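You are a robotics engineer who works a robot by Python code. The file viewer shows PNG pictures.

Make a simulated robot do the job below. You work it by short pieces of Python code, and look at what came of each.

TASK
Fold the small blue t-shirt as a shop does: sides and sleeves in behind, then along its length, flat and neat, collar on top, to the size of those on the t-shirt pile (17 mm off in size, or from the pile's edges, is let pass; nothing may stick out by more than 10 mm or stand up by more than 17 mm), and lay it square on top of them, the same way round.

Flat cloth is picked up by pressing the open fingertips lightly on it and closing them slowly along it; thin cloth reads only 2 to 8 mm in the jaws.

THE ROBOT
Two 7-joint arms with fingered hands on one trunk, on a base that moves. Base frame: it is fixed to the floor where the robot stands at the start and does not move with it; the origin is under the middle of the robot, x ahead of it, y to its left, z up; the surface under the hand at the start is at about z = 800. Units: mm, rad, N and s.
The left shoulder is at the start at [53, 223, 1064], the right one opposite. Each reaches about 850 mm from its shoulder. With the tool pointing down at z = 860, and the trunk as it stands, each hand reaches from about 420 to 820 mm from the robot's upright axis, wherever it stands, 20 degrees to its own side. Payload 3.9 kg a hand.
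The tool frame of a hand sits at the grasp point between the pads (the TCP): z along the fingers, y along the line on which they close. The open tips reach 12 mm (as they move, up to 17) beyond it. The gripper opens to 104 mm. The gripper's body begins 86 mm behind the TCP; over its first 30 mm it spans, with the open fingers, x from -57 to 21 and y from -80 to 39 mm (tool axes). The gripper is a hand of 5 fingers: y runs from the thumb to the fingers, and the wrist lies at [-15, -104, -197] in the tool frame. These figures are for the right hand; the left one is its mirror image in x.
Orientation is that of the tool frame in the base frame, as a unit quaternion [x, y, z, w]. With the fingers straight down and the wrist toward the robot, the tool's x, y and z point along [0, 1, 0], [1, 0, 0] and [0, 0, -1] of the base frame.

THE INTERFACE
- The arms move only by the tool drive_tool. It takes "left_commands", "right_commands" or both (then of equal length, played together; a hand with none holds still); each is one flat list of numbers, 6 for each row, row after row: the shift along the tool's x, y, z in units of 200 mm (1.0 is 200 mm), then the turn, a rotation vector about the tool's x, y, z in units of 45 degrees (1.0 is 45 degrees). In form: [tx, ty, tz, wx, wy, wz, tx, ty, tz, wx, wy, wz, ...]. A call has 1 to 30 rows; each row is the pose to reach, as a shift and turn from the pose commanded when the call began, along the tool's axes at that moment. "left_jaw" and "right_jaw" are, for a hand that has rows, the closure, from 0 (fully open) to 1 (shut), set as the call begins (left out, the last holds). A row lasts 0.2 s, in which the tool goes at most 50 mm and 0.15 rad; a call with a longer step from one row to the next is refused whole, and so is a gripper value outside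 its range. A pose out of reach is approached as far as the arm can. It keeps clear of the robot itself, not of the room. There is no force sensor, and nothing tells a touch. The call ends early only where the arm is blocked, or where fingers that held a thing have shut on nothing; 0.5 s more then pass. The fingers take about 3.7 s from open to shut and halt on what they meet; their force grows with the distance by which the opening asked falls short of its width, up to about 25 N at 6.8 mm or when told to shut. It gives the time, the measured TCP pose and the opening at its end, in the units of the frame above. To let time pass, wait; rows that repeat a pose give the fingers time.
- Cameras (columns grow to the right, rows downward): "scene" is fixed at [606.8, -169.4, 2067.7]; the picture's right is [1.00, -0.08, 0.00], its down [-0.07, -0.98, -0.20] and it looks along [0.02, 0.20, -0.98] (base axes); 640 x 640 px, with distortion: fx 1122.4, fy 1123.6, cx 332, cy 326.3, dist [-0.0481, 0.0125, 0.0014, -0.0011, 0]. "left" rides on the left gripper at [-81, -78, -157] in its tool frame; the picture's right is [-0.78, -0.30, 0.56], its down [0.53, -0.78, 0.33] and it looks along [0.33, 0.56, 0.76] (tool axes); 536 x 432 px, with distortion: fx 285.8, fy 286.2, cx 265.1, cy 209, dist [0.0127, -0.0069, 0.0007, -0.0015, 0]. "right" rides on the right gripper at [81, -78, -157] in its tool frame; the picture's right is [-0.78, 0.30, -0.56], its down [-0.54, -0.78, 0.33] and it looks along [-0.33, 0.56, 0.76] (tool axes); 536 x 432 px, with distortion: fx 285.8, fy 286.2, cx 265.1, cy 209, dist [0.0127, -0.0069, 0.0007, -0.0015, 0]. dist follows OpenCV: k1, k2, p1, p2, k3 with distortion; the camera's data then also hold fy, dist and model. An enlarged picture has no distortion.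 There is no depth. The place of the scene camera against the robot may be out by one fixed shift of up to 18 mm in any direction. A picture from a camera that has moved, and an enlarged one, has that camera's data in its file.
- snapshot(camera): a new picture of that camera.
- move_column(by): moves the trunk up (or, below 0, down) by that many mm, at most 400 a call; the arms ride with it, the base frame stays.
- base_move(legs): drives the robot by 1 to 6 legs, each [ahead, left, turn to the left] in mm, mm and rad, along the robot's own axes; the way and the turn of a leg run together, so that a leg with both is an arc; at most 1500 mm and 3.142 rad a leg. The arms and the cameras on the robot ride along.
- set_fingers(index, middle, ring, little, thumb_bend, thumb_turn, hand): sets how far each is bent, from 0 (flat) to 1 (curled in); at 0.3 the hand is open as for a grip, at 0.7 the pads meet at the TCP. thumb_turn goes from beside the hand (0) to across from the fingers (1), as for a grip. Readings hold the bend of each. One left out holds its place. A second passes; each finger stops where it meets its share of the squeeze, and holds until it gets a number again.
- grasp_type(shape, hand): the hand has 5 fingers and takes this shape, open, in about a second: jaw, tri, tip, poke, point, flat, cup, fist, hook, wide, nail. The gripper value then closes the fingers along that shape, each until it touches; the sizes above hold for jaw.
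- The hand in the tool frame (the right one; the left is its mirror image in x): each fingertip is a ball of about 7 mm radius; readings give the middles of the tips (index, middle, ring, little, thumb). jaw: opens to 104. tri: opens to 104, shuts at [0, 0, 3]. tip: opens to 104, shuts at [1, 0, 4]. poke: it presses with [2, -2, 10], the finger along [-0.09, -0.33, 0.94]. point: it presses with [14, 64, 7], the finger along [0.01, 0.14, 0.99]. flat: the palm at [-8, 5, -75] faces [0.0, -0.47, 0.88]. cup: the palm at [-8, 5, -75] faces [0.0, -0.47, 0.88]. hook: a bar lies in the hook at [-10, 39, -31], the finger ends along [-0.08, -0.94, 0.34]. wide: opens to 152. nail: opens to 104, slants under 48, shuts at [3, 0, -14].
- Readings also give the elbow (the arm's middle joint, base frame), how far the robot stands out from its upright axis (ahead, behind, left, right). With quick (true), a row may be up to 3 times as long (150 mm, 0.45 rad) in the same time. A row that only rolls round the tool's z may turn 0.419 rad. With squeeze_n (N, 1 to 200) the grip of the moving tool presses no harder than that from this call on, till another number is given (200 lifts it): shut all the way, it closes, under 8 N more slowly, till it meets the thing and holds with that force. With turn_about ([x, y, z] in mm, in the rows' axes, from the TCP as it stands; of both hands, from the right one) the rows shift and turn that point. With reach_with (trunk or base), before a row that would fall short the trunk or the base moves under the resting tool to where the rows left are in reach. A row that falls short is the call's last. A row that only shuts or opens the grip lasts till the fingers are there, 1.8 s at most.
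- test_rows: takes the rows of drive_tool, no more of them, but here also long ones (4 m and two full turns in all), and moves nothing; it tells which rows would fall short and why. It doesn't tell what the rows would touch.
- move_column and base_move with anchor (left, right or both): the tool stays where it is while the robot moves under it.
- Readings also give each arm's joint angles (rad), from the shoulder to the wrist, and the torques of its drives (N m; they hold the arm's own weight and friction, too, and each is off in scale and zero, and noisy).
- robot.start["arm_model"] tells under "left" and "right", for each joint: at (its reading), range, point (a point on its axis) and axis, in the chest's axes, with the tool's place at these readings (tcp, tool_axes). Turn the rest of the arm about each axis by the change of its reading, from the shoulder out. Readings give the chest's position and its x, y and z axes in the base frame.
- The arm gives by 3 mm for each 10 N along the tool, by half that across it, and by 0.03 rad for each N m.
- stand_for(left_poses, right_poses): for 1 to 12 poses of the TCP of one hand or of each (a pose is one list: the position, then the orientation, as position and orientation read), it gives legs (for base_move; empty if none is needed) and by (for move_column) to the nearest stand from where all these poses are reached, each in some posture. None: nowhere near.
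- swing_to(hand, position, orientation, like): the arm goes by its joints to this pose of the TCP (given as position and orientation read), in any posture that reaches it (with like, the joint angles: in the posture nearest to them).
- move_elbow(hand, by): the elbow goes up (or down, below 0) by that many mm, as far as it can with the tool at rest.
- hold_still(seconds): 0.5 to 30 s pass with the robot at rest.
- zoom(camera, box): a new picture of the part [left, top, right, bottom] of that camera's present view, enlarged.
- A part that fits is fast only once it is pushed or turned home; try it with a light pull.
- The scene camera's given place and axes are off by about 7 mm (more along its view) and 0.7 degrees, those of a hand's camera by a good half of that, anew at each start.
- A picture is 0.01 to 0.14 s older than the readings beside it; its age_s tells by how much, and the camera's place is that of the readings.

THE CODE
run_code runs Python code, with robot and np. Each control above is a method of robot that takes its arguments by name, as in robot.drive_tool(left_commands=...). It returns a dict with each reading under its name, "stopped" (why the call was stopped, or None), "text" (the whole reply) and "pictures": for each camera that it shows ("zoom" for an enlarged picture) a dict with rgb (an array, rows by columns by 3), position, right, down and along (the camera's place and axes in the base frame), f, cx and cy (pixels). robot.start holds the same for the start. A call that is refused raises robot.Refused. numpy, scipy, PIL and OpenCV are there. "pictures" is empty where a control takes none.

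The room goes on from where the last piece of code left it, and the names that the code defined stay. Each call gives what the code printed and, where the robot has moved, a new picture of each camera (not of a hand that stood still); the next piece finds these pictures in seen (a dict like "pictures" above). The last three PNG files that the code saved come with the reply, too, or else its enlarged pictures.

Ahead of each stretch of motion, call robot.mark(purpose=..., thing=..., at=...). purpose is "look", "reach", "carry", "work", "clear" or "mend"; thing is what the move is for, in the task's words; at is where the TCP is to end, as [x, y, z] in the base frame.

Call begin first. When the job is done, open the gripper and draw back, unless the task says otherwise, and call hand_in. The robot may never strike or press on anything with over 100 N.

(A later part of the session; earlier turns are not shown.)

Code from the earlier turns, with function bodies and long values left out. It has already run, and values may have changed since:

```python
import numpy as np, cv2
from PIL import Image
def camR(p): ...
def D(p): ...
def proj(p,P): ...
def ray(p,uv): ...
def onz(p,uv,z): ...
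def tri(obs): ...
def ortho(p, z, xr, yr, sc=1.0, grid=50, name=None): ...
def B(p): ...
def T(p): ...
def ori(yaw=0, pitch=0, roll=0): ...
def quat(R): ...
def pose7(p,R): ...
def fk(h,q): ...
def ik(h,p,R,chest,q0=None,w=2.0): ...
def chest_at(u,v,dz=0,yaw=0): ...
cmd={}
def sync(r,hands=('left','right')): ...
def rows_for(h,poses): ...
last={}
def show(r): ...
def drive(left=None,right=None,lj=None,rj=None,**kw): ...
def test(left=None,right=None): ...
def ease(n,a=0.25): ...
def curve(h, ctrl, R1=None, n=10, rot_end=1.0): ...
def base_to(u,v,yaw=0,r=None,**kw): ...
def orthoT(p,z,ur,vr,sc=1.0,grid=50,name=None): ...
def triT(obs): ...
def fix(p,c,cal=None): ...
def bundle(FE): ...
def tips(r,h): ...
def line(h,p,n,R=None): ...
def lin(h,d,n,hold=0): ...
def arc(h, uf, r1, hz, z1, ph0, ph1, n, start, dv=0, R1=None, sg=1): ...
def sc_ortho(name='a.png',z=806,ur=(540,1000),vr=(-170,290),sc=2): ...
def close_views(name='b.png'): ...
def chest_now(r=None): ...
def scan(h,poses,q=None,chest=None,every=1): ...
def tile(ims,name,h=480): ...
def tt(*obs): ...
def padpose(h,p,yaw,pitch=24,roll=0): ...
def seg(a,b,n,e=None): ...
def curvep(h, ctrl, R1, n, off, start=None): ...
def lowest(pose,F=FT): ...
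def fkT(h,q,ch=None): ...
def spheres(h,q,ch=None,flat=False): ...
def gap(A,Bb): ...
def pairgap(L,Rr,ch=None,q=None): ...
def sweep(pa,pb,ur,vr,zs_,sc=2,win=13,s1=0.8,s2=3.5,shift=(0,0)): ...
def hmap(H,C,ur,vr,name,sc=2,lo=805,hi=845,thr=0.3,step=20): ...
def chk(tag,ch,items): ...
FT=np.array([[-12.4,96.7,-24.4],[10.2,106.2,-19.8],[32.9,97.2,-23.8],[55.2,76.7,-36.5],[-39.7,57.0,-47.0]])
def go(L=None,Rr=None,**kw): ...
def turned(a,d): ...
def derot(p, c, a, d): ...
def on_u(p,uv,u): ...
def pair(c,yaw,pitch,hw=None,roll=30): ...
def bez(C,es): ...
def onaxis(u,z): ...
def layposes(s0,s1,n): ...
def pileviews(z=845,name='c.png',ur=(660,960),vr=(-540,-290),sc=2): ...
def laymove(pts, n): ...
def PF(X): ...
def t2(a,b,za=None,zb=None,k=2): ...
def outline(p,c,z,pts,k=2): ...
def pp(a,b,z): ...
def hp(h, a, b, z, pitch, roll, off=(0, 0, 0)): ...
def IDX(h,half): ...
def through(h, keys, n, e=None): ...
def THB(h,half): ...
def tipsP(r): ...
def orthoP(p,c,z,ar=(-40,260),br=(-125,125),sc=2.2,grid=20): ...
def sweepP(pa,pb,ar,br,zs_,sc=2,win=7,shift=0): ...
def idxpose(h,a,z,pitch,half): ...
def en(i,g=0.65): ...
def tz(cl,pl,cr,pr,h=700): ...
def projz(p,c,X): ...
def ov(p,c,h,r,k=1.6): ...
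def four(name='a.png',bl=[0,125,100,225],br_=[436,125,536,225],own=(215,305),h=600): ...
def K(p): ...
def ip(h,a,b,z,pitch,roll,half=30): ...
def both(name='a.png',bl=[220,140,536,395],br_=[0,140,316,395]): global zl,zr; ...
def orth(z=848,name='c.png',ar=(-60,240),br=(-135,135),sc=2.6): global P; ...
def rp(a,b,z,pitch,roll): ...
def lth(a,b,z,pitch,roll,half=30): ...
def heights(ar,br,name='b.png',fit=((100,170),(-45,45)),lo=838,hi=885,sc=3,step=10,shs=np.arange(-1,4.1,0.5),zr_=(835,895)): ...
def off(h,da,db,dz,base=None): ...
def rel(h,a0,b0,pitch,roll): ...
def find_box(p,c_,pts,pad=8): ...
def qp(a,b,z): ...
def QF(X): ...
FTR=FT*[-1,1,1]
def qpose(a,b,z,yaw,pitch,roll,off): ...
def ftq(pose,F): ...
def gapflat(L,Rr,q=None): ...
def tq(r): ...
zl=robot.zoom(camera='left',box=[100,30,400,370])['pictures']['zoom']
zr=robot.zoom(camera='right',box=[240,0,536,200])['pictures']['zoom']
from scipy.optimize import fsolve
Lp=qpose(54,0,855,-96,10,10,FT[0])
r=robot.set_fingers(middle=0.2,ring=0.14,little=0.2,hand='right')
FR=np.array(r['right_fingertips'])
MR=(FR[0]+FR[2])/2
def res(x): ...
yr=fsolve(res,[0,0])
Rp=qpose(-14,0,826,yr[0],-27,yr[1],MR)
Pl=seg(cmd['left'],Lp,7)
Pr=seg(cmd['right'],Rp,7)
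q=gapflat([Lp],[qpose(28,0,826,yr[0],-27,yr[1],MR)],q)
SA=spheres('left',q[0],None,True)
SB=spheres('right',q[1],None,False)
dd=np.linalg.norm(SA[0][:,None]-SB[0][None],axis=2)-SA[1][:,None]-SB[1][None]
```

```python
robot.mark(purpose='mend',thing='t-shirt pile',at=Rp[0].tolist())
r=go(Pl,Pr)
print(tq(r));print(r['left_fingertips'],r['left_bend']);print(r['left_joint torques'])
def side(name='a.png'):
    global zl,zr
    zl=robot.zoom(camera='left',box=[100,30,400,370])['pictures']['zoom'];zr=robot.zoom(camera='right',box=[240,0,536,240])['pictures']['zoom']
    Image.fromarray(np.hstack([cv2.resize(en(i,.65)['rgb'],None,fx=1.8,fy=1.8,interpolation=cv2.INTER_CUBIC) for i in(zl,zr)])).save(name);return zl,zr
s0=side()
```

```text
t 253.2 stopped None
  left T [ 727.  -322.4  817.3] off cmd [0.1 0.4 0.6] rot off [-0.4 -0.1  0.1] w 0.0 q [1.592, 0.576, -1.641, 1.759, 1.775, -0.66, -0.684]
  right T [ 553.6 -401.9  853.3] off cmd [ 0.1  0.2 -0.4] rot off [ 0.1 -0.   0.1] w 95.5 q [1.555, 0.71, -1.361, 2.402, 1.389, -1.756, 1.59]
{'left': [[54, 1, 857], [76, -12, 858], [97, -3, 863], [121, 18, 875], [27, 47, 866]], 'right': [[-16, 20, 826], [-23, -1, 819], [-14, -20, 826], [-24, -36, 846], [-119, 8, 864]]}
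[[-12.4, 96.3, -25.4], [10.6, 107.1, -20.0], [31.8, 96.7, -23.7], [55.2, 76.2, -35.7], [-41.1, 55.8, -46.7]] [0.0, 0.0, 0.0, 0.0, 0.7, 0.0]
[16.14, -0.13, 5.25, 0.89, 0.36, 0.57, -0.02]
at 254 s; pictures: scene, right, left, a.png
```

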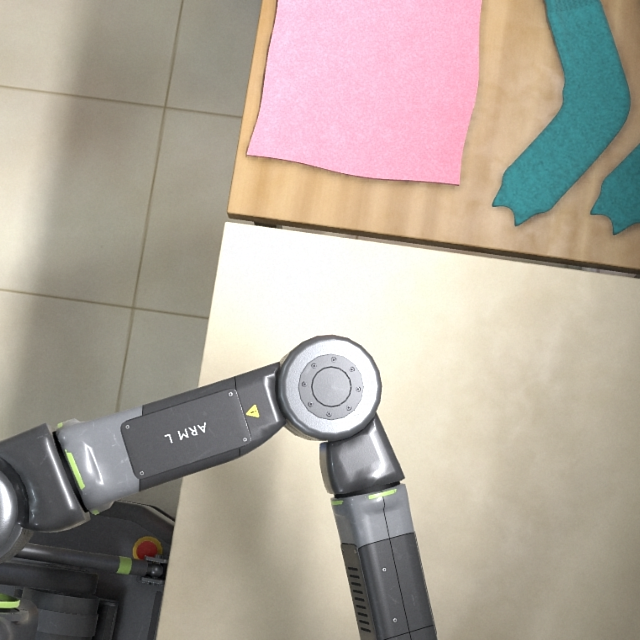

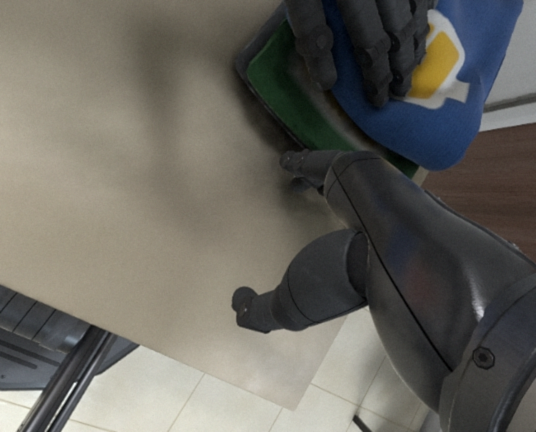

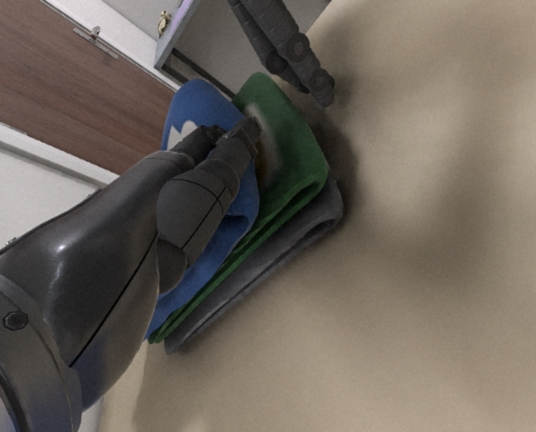

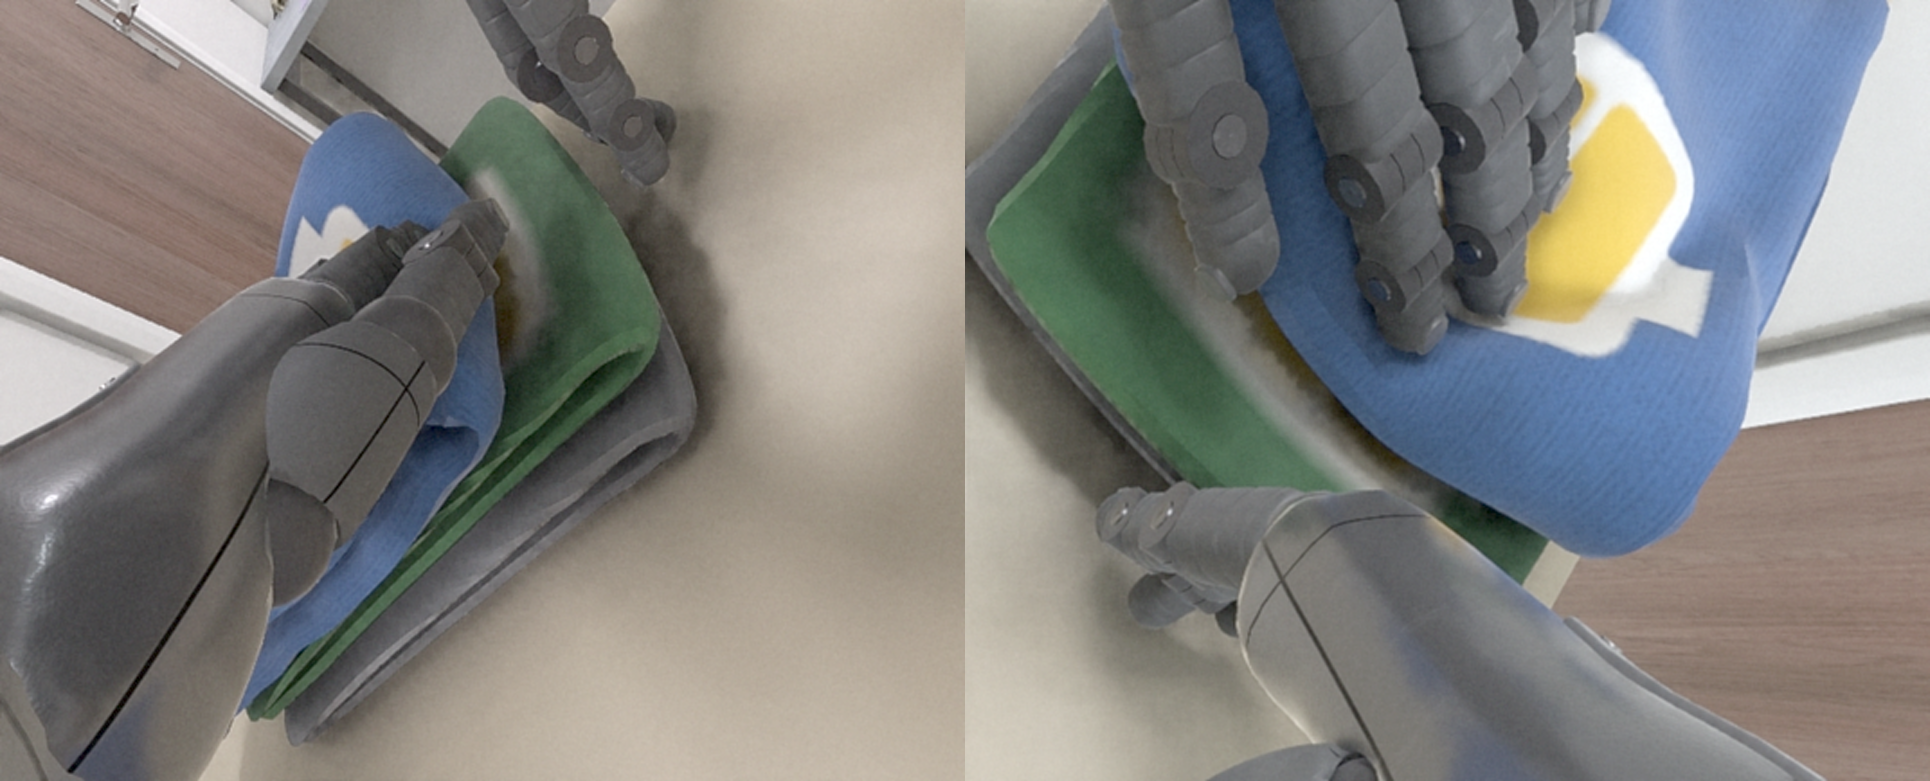

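```python
Pr=seg(cmd['right'],qpose(6,0,826,yr[0],-27,yr[1],MR),6)
robot.mark(purpose='mend',thing='t-shirt pile',at=Pr[-1][0].tolist())
r=go(None,Pr)
print(tq(r));print(r['left_joint torques'],r['right_fingertips'])
s1=side()
f=lambda i:cv2.resize(en(i,.65)['rgb'],None,fx=1.8,fy=1.8,interpolation=cv2.INTER_CUBIC)
Image.fromarray(np.hstack([f(s0[0]),f(s1[0])])).save('b.png')
```

```text
t 255.9 stopped None
  left T [ 727.  -322.3  817. ] off cmd [0.2 0.5 0.3] rot off [-0.2  0.   0. ] w 0.0 q [1.593, 0.576, -1.642, 1.761, 1.773, -0.66, -0.681]
  right T [ 573.1 -402.6  852.9] off cmd [-0.4 -0.2 -0.8] rot off [ 0.2 -0.   0.2] w 95.8 q [1.553, 0.71, -1.36, 2.335, 1.381, -1.745, 1.525]
{'left': [[54, 2, 856], [76, -11, 856], [98, -3, 863], [121, 18, 875], [27, 47, 865]], 'right': [[4, 19, 824], [-5, -2, 818], [7, -20, 825], [-2, -38, 846], [-99, 7, 863]]}
[17.2, -1.1, 5.63, 1.52, 0.34, 0.6, 0.1] [[10.1, 82.0, -9.9], [-11.1, 75.8, 0.6], [-29.8, 82.8, -10.7], [-47.2, 65.7, -25.1], [0.3, -28.4, 2.8]]
at 256 s; pictures: scene, right, left, a.png, b.png
```

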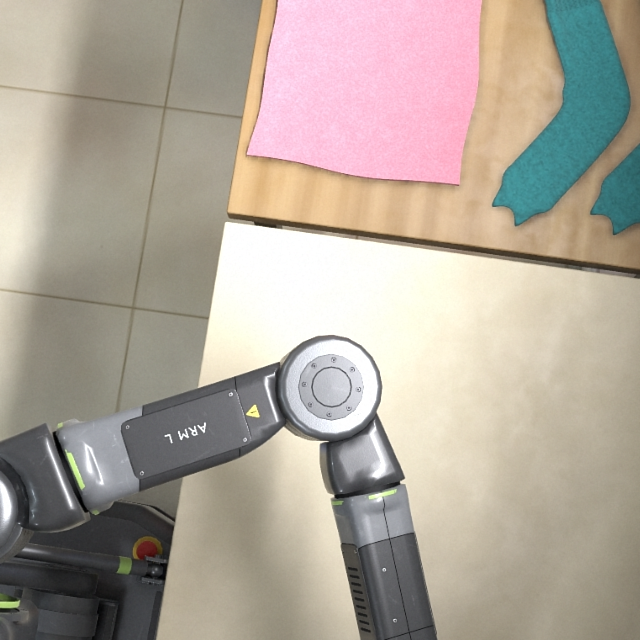

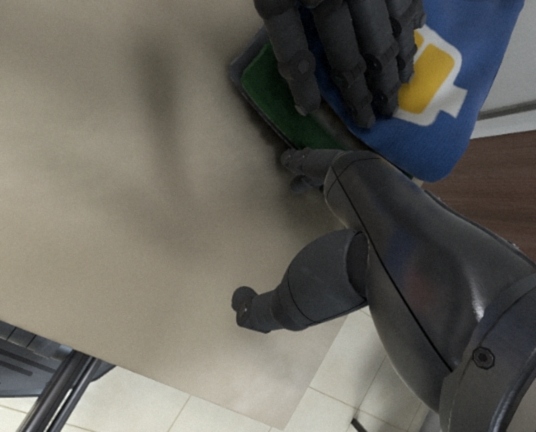

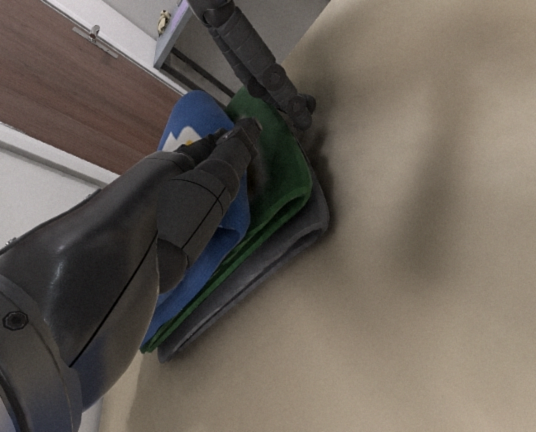

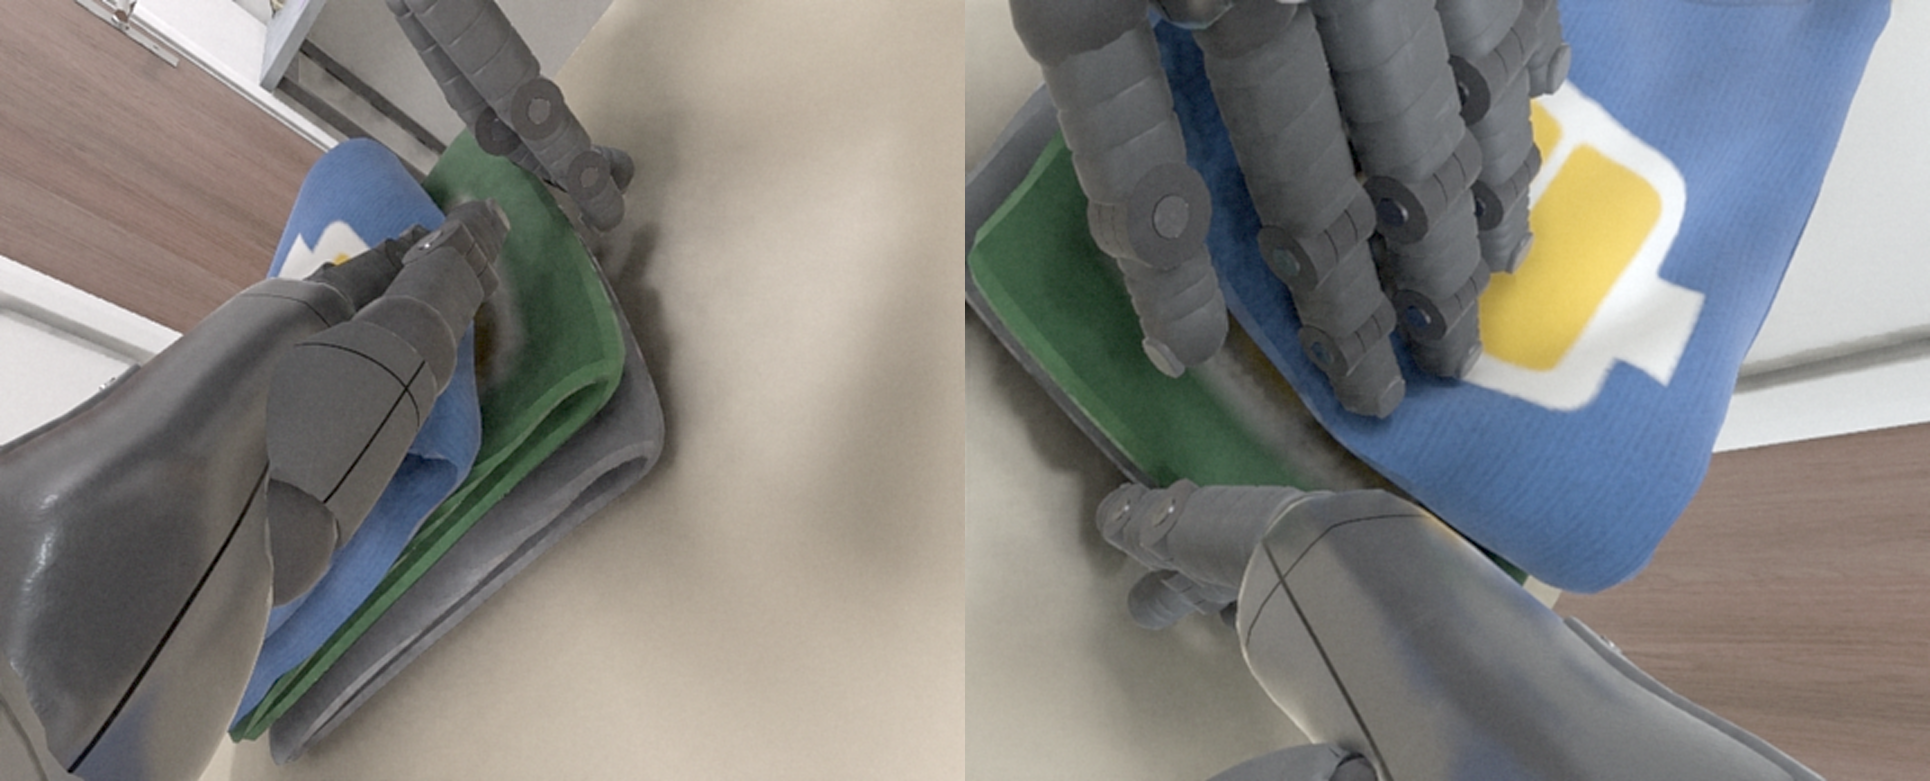

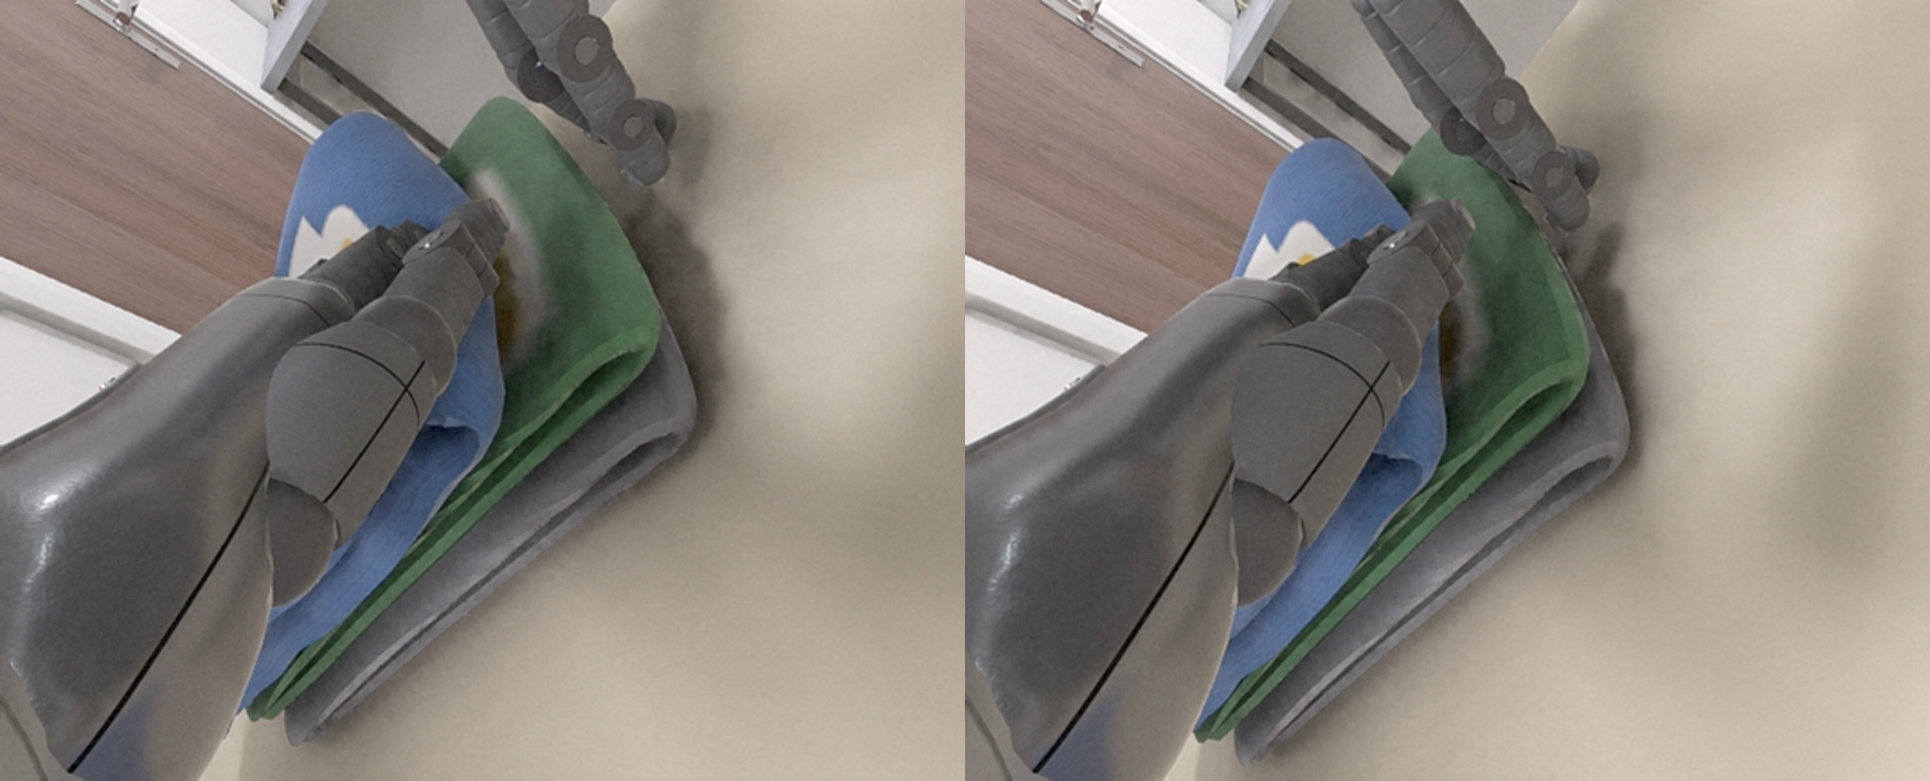

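```python
def onq(p,c_,uv,z,k=1.8):
    q=fix(p,c_);d=ray(q,(uv[0]/k,uv[1]/k))[0];o=np.array(q['position']);X=o+d*(z-o[2])/d[2];return np.round(QF(T(X)),1)[:2]
print('nub near', onq(s0[1],'right',(1700-965,337),876), onq(s1[1],'right',(1665-965,386),876))
print('nub far', onq(s0[1],'right',(1710-965,272),868), onq(s1[1],'right',(1704-965,293),868))
print('print FR', onq(s0[1],'right',(1692-965,185),864), onq(s1[1],'right',(1687-965,195),864))
print('print FL', onq(s0[1],'right',(1600-965,35),862))
print('blue NR', onq(s0[1],'right',(1615-965,555),865), onq(s1[1],'right',(1590-965,592),865))
print('nose mid', onq(s0[1],'right',(1340-965,405),850), onq(s1[1],'right',(1335-965,435),850))
print('green NL', onq(s0[1],'right',(990-965,228),833), onq(s1[1],'right',(972-965,250),833))
print('L: green loop', onq(s0[0],'left',(642,346),832), onq(s1[0],'left',(607,378),832))
print('L: grey loop', onq(s0[0],'left',(672,432),812), onq(s1[0],'left',(645,457),812))
print('L: blue loop', onq(s0[0],'left',(478,432),856), onq(s1[0],'left',(457,462),856))
print('L: green far', onq(s0[0],'left',(255,718),828), onq(s1[0],'left',(235,740),828))
print('L: green NR', onq(s0[0],'left',(500,97),836), onq(s1[0],'left',(478,122),836))
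```

```text
nub near [ 94.3 -57.2] [ 96.3 -55.4]
nub far [118.7 -57.5] [132.  -59.3]
print FR [135.2 -42.3] [150.6 -42.8]
print FL [140.1   1.8]
blue NR [ 46.2 -78.8] [ 53.  -77.7]
nose mid [29.9  1.2] [42.9 -2.3]
green NL [10.4 85.9] [23.5 85.4]
L: green loop [17.3 84.8] [29.2 84.4]
L: grey loop [28.6 94.3] [38.4 94.8]
L: blue loop [54.5 92.6] [63.1 95. ]
L: green far [215.5  79. ] [230.1  80.4]
L: green NR [  9.  -79.8] [ 22.7 -81.1]
at 256 s; pictures: none, as the robot has not moved
```

```python
def hk(h,a,b,z,pitch=14,yaw=90,roll=0):
    return qpose(a,b,z,-yaw,pitch,roll,FT[0]) if h=='left' else qpose(a,-b,z,yaw,pitch,-roll,FTR[0])
Lw=hk('left',84,125,925);Rw=hk('right',84,125,925)
Pl=through('left',[off('left',0,8,35),Lw],26)
k1=off('right',-6,-25,55);
Pr=through('right',[k1,qpose(30,-110,925,45,-8,0,FTR[0]),Rw],26)
q=gapflat(Pl,Pr);scan('right',Pr,every=3);scan('left',Pl,every=13)
for i in range(0,26,2): print(ftq(Pl[i],FT)[0],ftq(Pr[i],FTR)[:2],ftq(Pr[i],FR)[0])
for key in ((84,48,860),(62,48,905),(28,48,857)):
    q=gapflat([hk('left',*key)],[hk('right',*key)],q)
print(robot.test_rows(left_commands=rows_for('left',Pl),right_commands=rows_for('right',Pr))['text'][:300])
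```

```text
gap [ -1  -2  -2   1   4   4   8  16  28  42  58  75  91 106 119 129 137 146
 154 162 170 177 182 187 190 192] err 0.0 margins 0.71 0.12 [ 1.59  0.85 -1.46  1.69  2.16 -0.96 -0.93] [ 1.39  1.09 -1.14  1.28  2.27 -1.52 -1.42] elbow z min [1032. 1021.]
   right [ 570. -412.  884.] err 0.0 margin 0.17 [ 1.61  0.74 -1.3   2.34  1.48 -1.78  1.51] elbow [ 545. -720. 1046.] wrist [ 577. -424. 1053.]
   right [ 572. -440.  910.] err 0.0 margin 0.15 [ 1.65  0.85 -1.23  2.37  1.55 -1.77  1.36] elbow [ 521. -745. 1059.] wrist [ 574. -454. 1079.]
   right [ 584. -494.  913.] err 0.0 margin 0.12 [ 1.6   1.11 -1.16  2.39  1.53 -1.62  0.92] elbow [ 451. -794. 1056.] wrist [ 575. -516. 1081.]
   right [ 599. -554.  914.] err 0.0 margin 0.19 [ 1.53  1.37 -1.12  2.33  1.6  -1.41  0.4 ] elbow [ 372. -823. 1061.] wrist [ 581. -586. 1080.]
   right [ 612. -598.  914.] err 0.0 margin 0.29 [ 1.49  1.52 -1.12  2.22  1.74 -1.25 -0.08] elbow [ 324. -831. 1068.] wrist [ 587. -642. 1076.]
   right [ 637. -618.  909.] err 0.0 margin 0.51 [ 1.44  1.51 -1.15  2.    2.   -1.2  -0.61] elbow [ 325. -831. 1065.] wrist [ 618. -688. 1063.]
   right [ 687. -628.  895.] err 0.0 margin 0.67 [ 1.39  1.34 -1.15  1.67  2.19 -1.31 -1.07] elbow [ 380. -821. 1045.] wrist [ 683. -720. 1037.]
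   right [ 728. -627.  882.] err 0.0 margin 0.54 [ 1.38  1.15 -1.14  1.38  2.26 -1.47 -1.35] elbow [ 434. -800. 1026.] wrist [ 737. -730. 1016.]
   right [ 740. -625.  878.] err 0.0 margin 0.48 [ 1.39  1.09 -1.14  1.28  2.27 -1.52 -1.42] elbow [ 451. -791. 1021.] wrist [ 753. -732. 1009.]
   left [ 729. -289.  867.] err 0.0 margin 0.73 [ 1.64  0.67 -1.56  1.78  1.93 -0.78 -0.71] elbow [ 590.  120. 1048.] wrist [ 735. -188. 1004.]
   left [ 745. -199.  878.] err 0.0 margin 0.71 [ 1.59  0.85 -1.46  1.69  2.16 -0.96 -0.93] elbow [ 552.  168. 1040.] wrist [ 761.  -93. 1009.]
[54, 0, 857] [[24, 21, 837], [31, -1, 829]] [5, 18, 832]
[54, 1, 866] [[21, 13, 862], [28, -9, 854]] [3, 10, 856]
[54, 4, 879] [[20, -2, 886], [28, -24, 878]] [2, -5, 881]
[53, 8, 890] [[25, -16, 895], [35, -37, 887]] [7, -22, 888]
[55, 15, 897] [[29, -40, 903], [43, -59, 895]] [13, -48, 895]
[57, 23, 903] [[32, -68, 911], [50, -84, 903]] [18, -77, 902]
[60, 34, 909] [[33, -93, 918], [53, -106, 911]] [22, -104, 908]
[64, 47, 913] [[31, -109, 924], [53, -119, 918]] [21, -122, 913]
[68, 62, 917] [[28, -115, 931], [52, -121, 925]] [22, -128, 919]
[72, 79, 921] [[38, -120, 933], [62, -121, 928]] [34, -133, 919]
[77, 97, 923] [[55, -123, 931], [79, -119, 927]] [54, -136, 916]
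[81, 113, 924] [[71, -125, 928], [95, -117, 925]] [73, -136, 913]
[83, 123, 925] [[82, -125, 926], [104, -115, 923]] [84, -136, 910]
gap [38] err 0.0 margins 0.83 0.65 [ 1.51  0.66 -1.55  1.64  2.03 -0.78 -0.86] [ 1.27  1.02 -1.19  1.43  2.21 -1.28 -1.37] elbow z min [1011.  994.]
gap [38] err 0.0 margins 0.75 0.63 [ 1.6   0.71 -1.55  1.76  2.02 -0.79 -0.73] [ 1.32  1.1  -1.16  1.56  2.23 -1.3  -1.27] elbow z min [1036. 1012.]
gap [38] err 0.0 margins 0.64 0.62 [ 1.52  0.75 -1.62  1.87  1.91 -0.67 -0.69] [ 1.2   1.18 -1.19  1.67  2.24 -1.18 -1.35] elbow z min [1018. 1005.]
every row is in reach
left fingertips at the last pose, as now bent (base frame): [[661.0, -426.0, 923.0], [681.0, -440.0, 921.0], [704.0, -436.0, 924.0], [732.0, -418.0, 931.0], [642.0, -376.0, 937.0]]
right fingertips at the last pose, as now bent (base frame): [[607.0, -682.0, 907.0], [628.0, -68
at 256 s; pictures: scene
```

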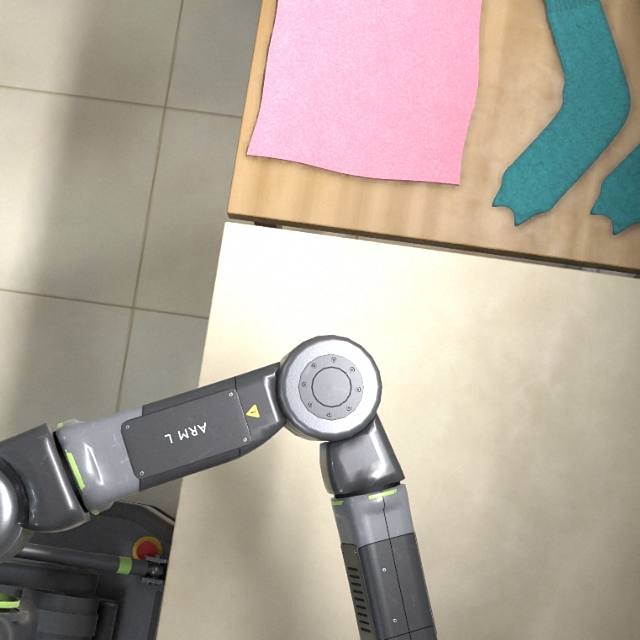

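```python
Pl=through('left',[off('left',0,8,35),Lw],22)
Pr=through('right',[k1,qpose(40,-110,925,45,-8,0,FTR[0]),Rw],22)
robot.mark(purpose='reach',thing='small blue t-shirt',at=Lw[0].tolist())
r=go(Pl,Pr,squeeze_n=25)
r=robot.set_fingers(middle=0.95,ring=0.95,little=0.95,hand='left')
r=robot.grasp_type(shape='flat',hand='right')
r=robot.set_fingers(middle=0.95,ring=0.95,little=0.95,hand='right');show(r)
print(r['left_elbow'],r['right_elbow']);print(r['left_fingertips'],r['left_bend']);print(r['right_fingertips'],r['right_bend'])
```

```text
t 261.0 stopped None
  left T [ 745.1 -199.   877.7] off cmd [ 0.3  0.2 -0.2] rot off [ 0.1 -0.1  0.2] w 96.0 q [1.576, 0.859, -1.443, 1.702, 2.147, -0.969, -0.918]
  right T [ 739.5 -625.6  877.7] off cmd [-0.1 -0.5 -0.2] rot off [-0.1  0.1 -0.2] w 113.0 q [1.422, 1.098, -1.19, 1.292, 2.293, -1.513, -1.428]
t 264.5 stopped None
  left T [ 745.1 -199.   877.7] off cmd [ 0.3  0.2 -0.2] rot off [ 0.1 -0.1  0.2] w 39.0 q [1.576, 0.859, -1.443, 1.702, 2.145, -0.969, -0.918]
  right T [ 739.6 -625.4  877.8] off cmd [-0.1 -0.2 -0.1] rot off [ 0.   0.1 -0.1] w 39.5 q [1.422, 1.098, -1.19, 1.292, 2.292, -1.513, -1.426]
[573.0, 57.0, 1037.0] [284.0, -866.0, 1026.0]
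[[-12.2, 95.5, -24.6], [10.1, -19.6, -23.3], [22.7, -22.7, -27.8], [38.2, -18.1, -32.4], [-41.1, 55.8, -46.7]] [0.0, 0.84, 0.85, 0.84, 0.34, 0.2]
[[12.3, 95.4, -24.5], [-10.7, 51.7, 10.0], [-32.3, 46.7, 3.7], [-60.5, 38.9, -12.7], [40.1, 56.9, -47.5]] [0.0, 0.34, 0.38, 0.45, 0.32, 0.06]
at 264 s; pictures: scene, right, left
```

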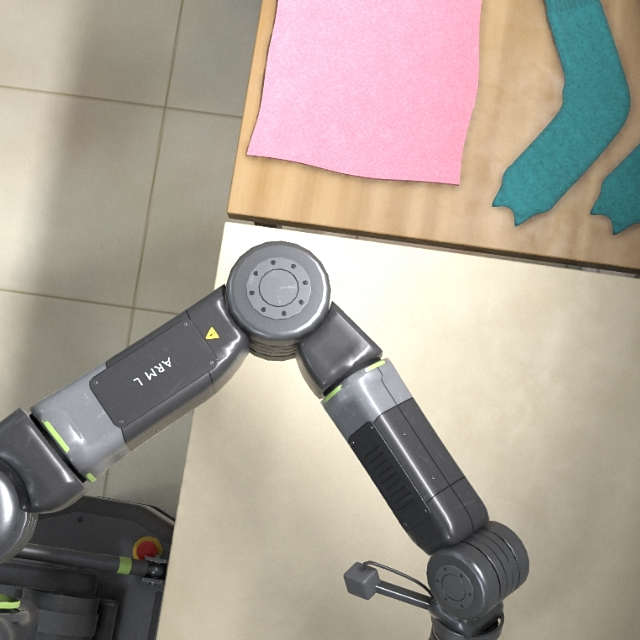

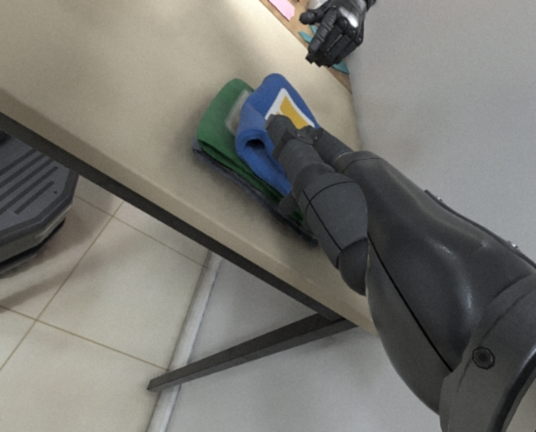

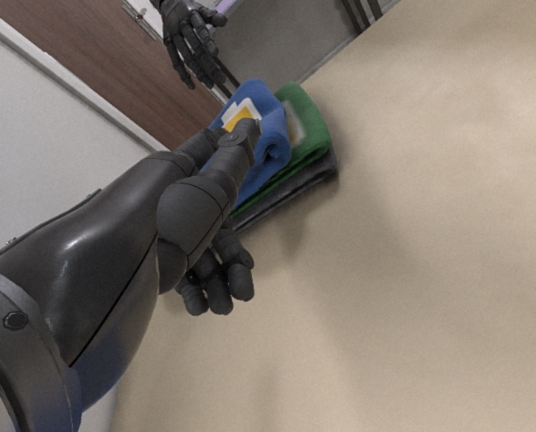

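```python
zl=robot.zoom(camera='left',box=[195,65,365,245])['pictures']['zoom'];zr=robot.zoom(camera='right',box=[175,60,345,250])['pictures']['zoom']
tile([en(zl,.6),en(zr,.55)],'a.png',h=780)
print(np.round(QF(T(zl['position']))),np.round(QF(T(zr['position']))))
def onplane(p,c_,uv,b,k):
    q=fix(p,c_);d=ray(q,(uv[0]/k,uv[1]/k))[0];o=QF(T(np.array(q['position'])));e=QF(T(np.array(q['position'])+d*100))-o
    return np.round(o+e*(b-o[1])/e[1],1)
def sideortho(p,c_,b,ar=(-10,270),zr_=(795,905),sc=4):
    A,Z=np.meshgrid(np.arange(ar[0],ar[1],1/sc),np.arange(zr_[1],zr_[0],-1/sc))
    o=B(qp(0,b,0));ea=B(qp(1,b,0))-o
    X=o+A.reshape(-1,1)*ea+Z.reshape(-1,1)*np.array([0,0,1.])
    uv=proj(fix(p,c_),X).astype(np.float32).reshape(A.shape+(2,))
    im=cv2.remap(en(p,.6)['rgb'],uv[...,0],uv[...,1],cv2.INTER_CUBIC)
    for a_ in range(0,ar[1],20):
        x=int((a_-ar[0])*sc);cv2.line(im,(x,0),(x,im.shape[0]),(255,0,0),1);cv2.putText(im,str(a_),(x+2,12),0,0.45,(255,0,0),1)
    for z_ in range(800,zr_[1],20):
        y=int((zr_[1]-z_)*sc);cv2.line(im,(0,y),(im.shape[1],y),(255,0,0),1);cv2.putText(im,str(z_),(2,y-2),0,0.45,(255,0,0),1)
    return im
Image.fromarray(np.vstack([sideortho(zl,'left',87,ar=(0,200),sc=6),sideortho(zr,'right',-86,ar=(0,200),sc=6)])).save('b.png')
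```

```text
[  16.  326. 1011.] [  16. -328. 1011.]
at 264 s; pictures: a.png, b.png
```

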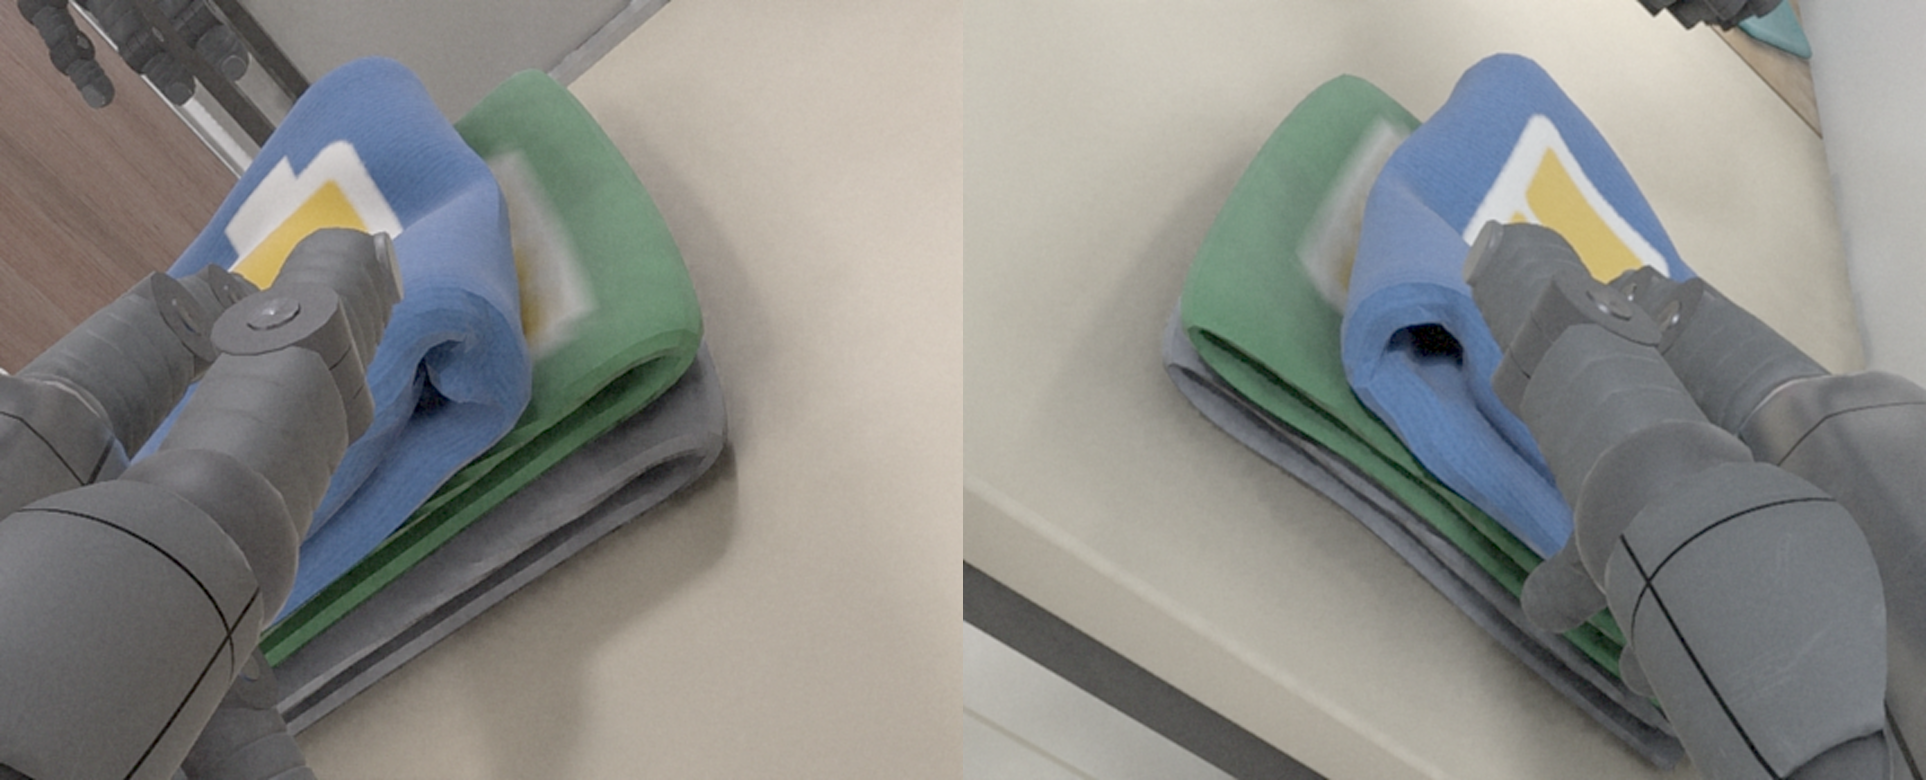

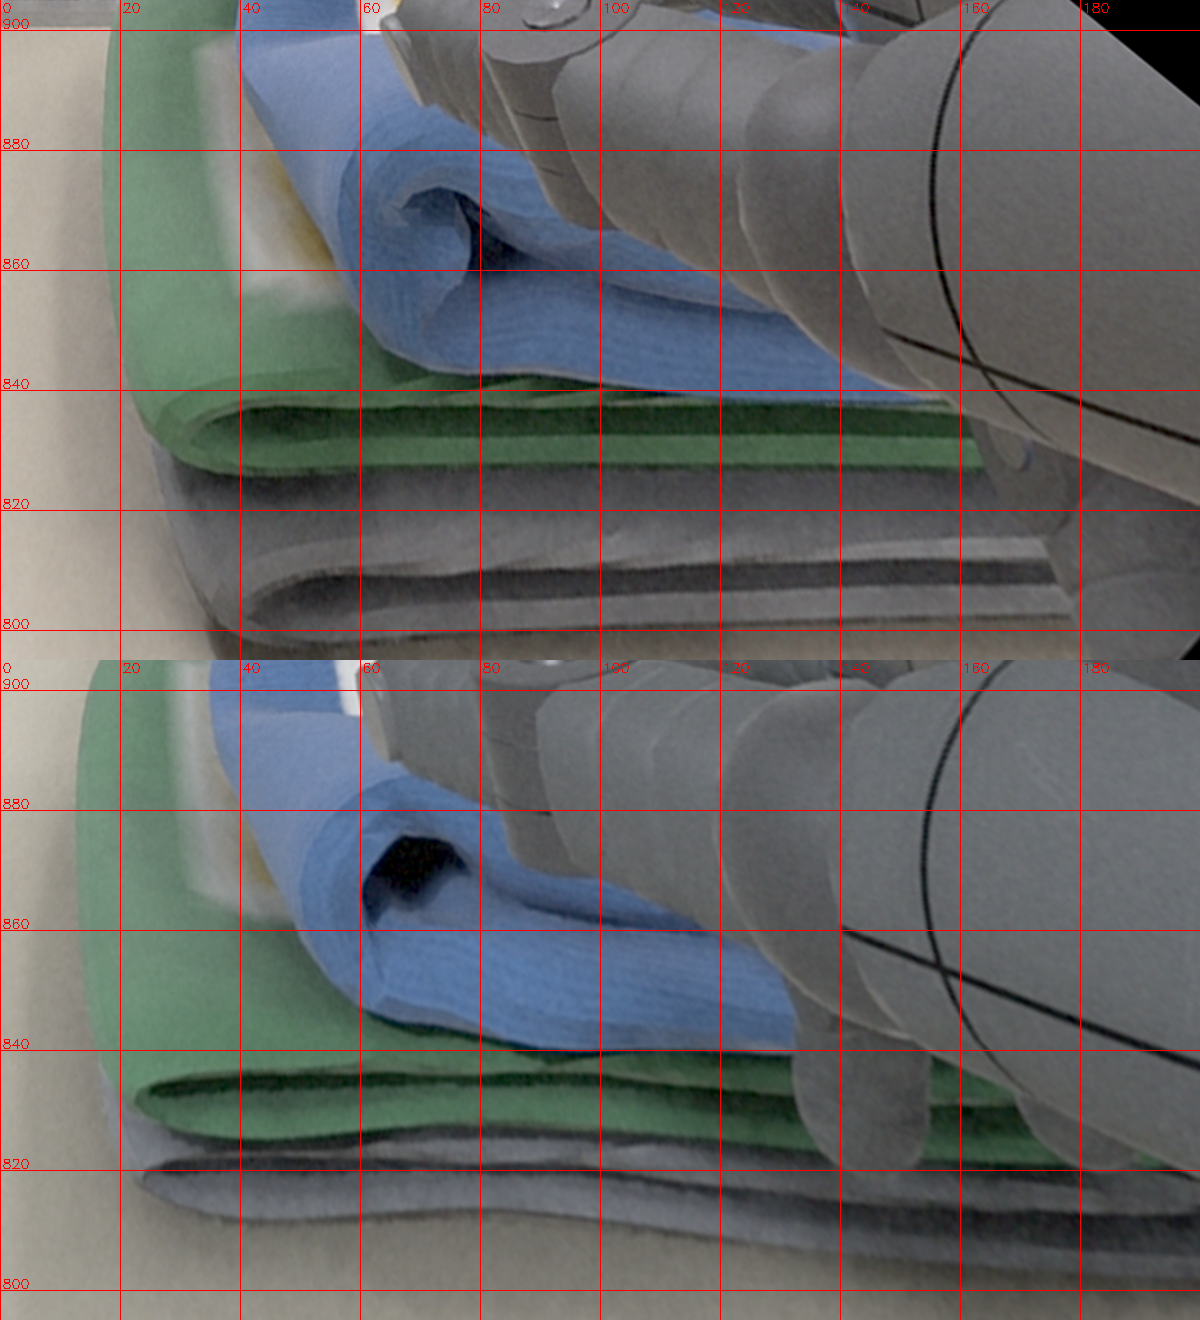

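```python
a=robot.zoom(camera='right',box=[285,0,385,80])['pictures']['zoom'];b=robot.zoom(camera='left',box=[140,0,240,90])['pictures']['zoom']
def planeq(p,c_,b,ar,zr_,sc=5): return sideortho(p,c_,b,ar=ar,zr_=zr_,sc=sc)
Image.fromarray(np.hstack([planeq(a,'right',205,(40,190),(840,980)),planeq(b,'left',-205,(40,190),(840,980))])).save('b.png')
print(tq(last['r']))
```

```text
{'left': [[84, 126, 924], [107, 238, 896], [119, 242, 899], [135, 238, 905], [55, 170, 936]], 'right': [[84, -127, 925], [107, -161, 881], [129, -167, 885], [157, -178, 899], [56, -169, 938]]}
at 264 s; pictures: b.png
```

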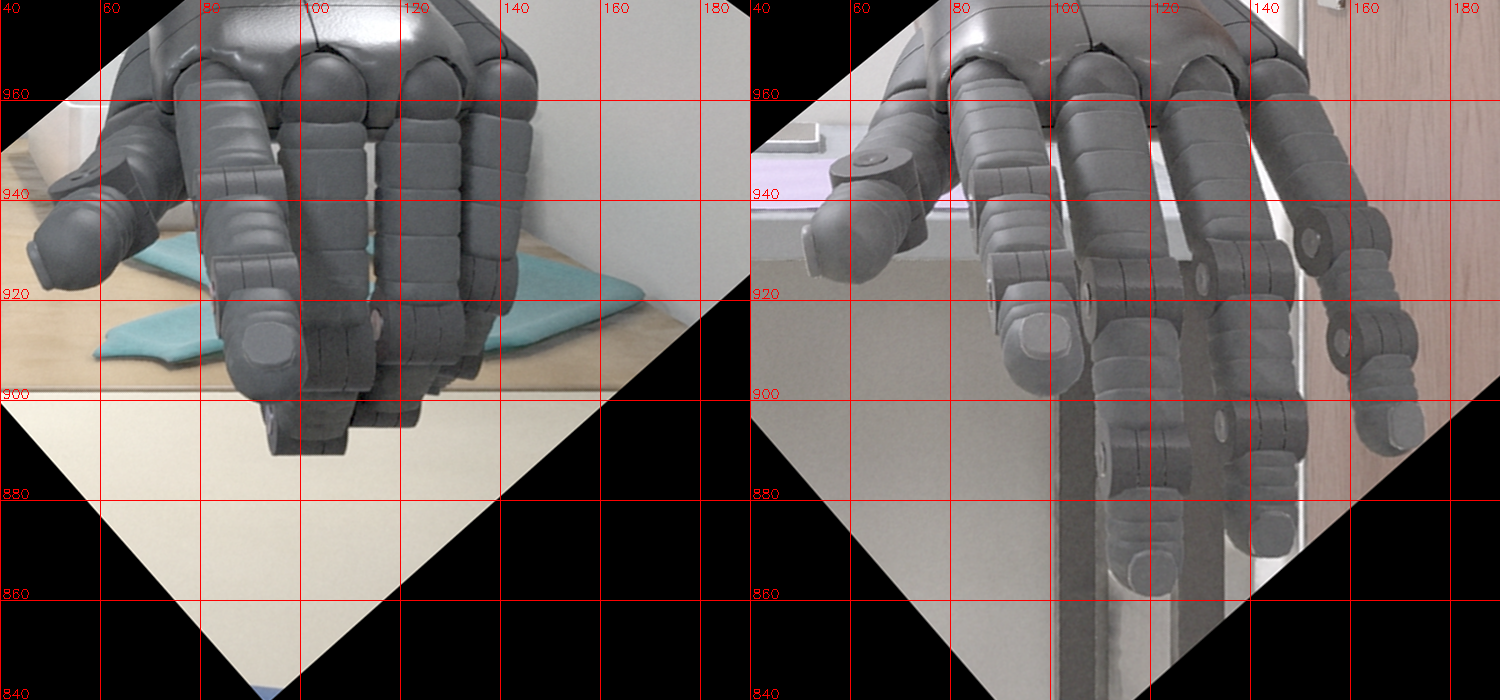

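```python
Pl=through('left',[hk('left',84,120,880),hk('left',84,106,859)],11);Pr=through('right',[hk('right',74,120,882),hk('right',71,104,863)],11)
robot.mark(purpose='reach',thing='small blue t-shirt',at=Pl[-1][0].tolist())
r=go(Pl,Pr)
print(tq(r),r['left_bend'],r['right_bend'],r['left_elbow'],r['right_elbow'])
def sides(name='a.png'):
    global zl,zr
    zl=robot.zoom(camera='left',box=[150,20,370,290])['pictures']['zoom'];zr=robot.zoom(camera='right',box=[166,20,386,290])['pictures']['zoom']
    tile([en(zl,.6),en(zr,.55)],name,h=780)
sides()
Image.fromarray(np.vstack([sideortho(zl,'left',87,ar=(0,200),sc=6),sideortho(zr,'right',-84,ar=(0,200),sc=6)])).save('b.png')
```

```text
t 267.2 stopped None
  left T [ 745.1 -217.8  811.8] off cmd [ 0.4  0.5 -0.1] rot off [ 0.1 -0.1  0.2] w 39.4 q [1.457, 0.799, -1.485, 1.66, 2.087, -0.862, -0.984]
  right T [ 726.8 -604.   815.6] off cmd [-0.1 -0.  -0.3] rot off [ 0.   0.1 -0.2] w 39.4 q [1.276, 1.105, -1.197, 1.372, 2.274, -1.37, -1.485]
{'left': [[84, 108, 859], [106, 218, 857], [122, 221, 861], [139, 224, 865], [56, 152, 871]], 'right': [[71, -105, 862], [93, -218, 845], [107, -222, 851], [123, -223, 857], [43, -148, 875]]} [0.0, 0.95, 0.95, 0.95, 0.33, 0.24] [0.0, 0.89, 0.89, 0.9, 0.33, 0.1] [577.0, 41.0, 1009.0] [274.0, -865.0, 1006.0]
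at 267 s; pictures: scene, right, left, a.png, b.png
```

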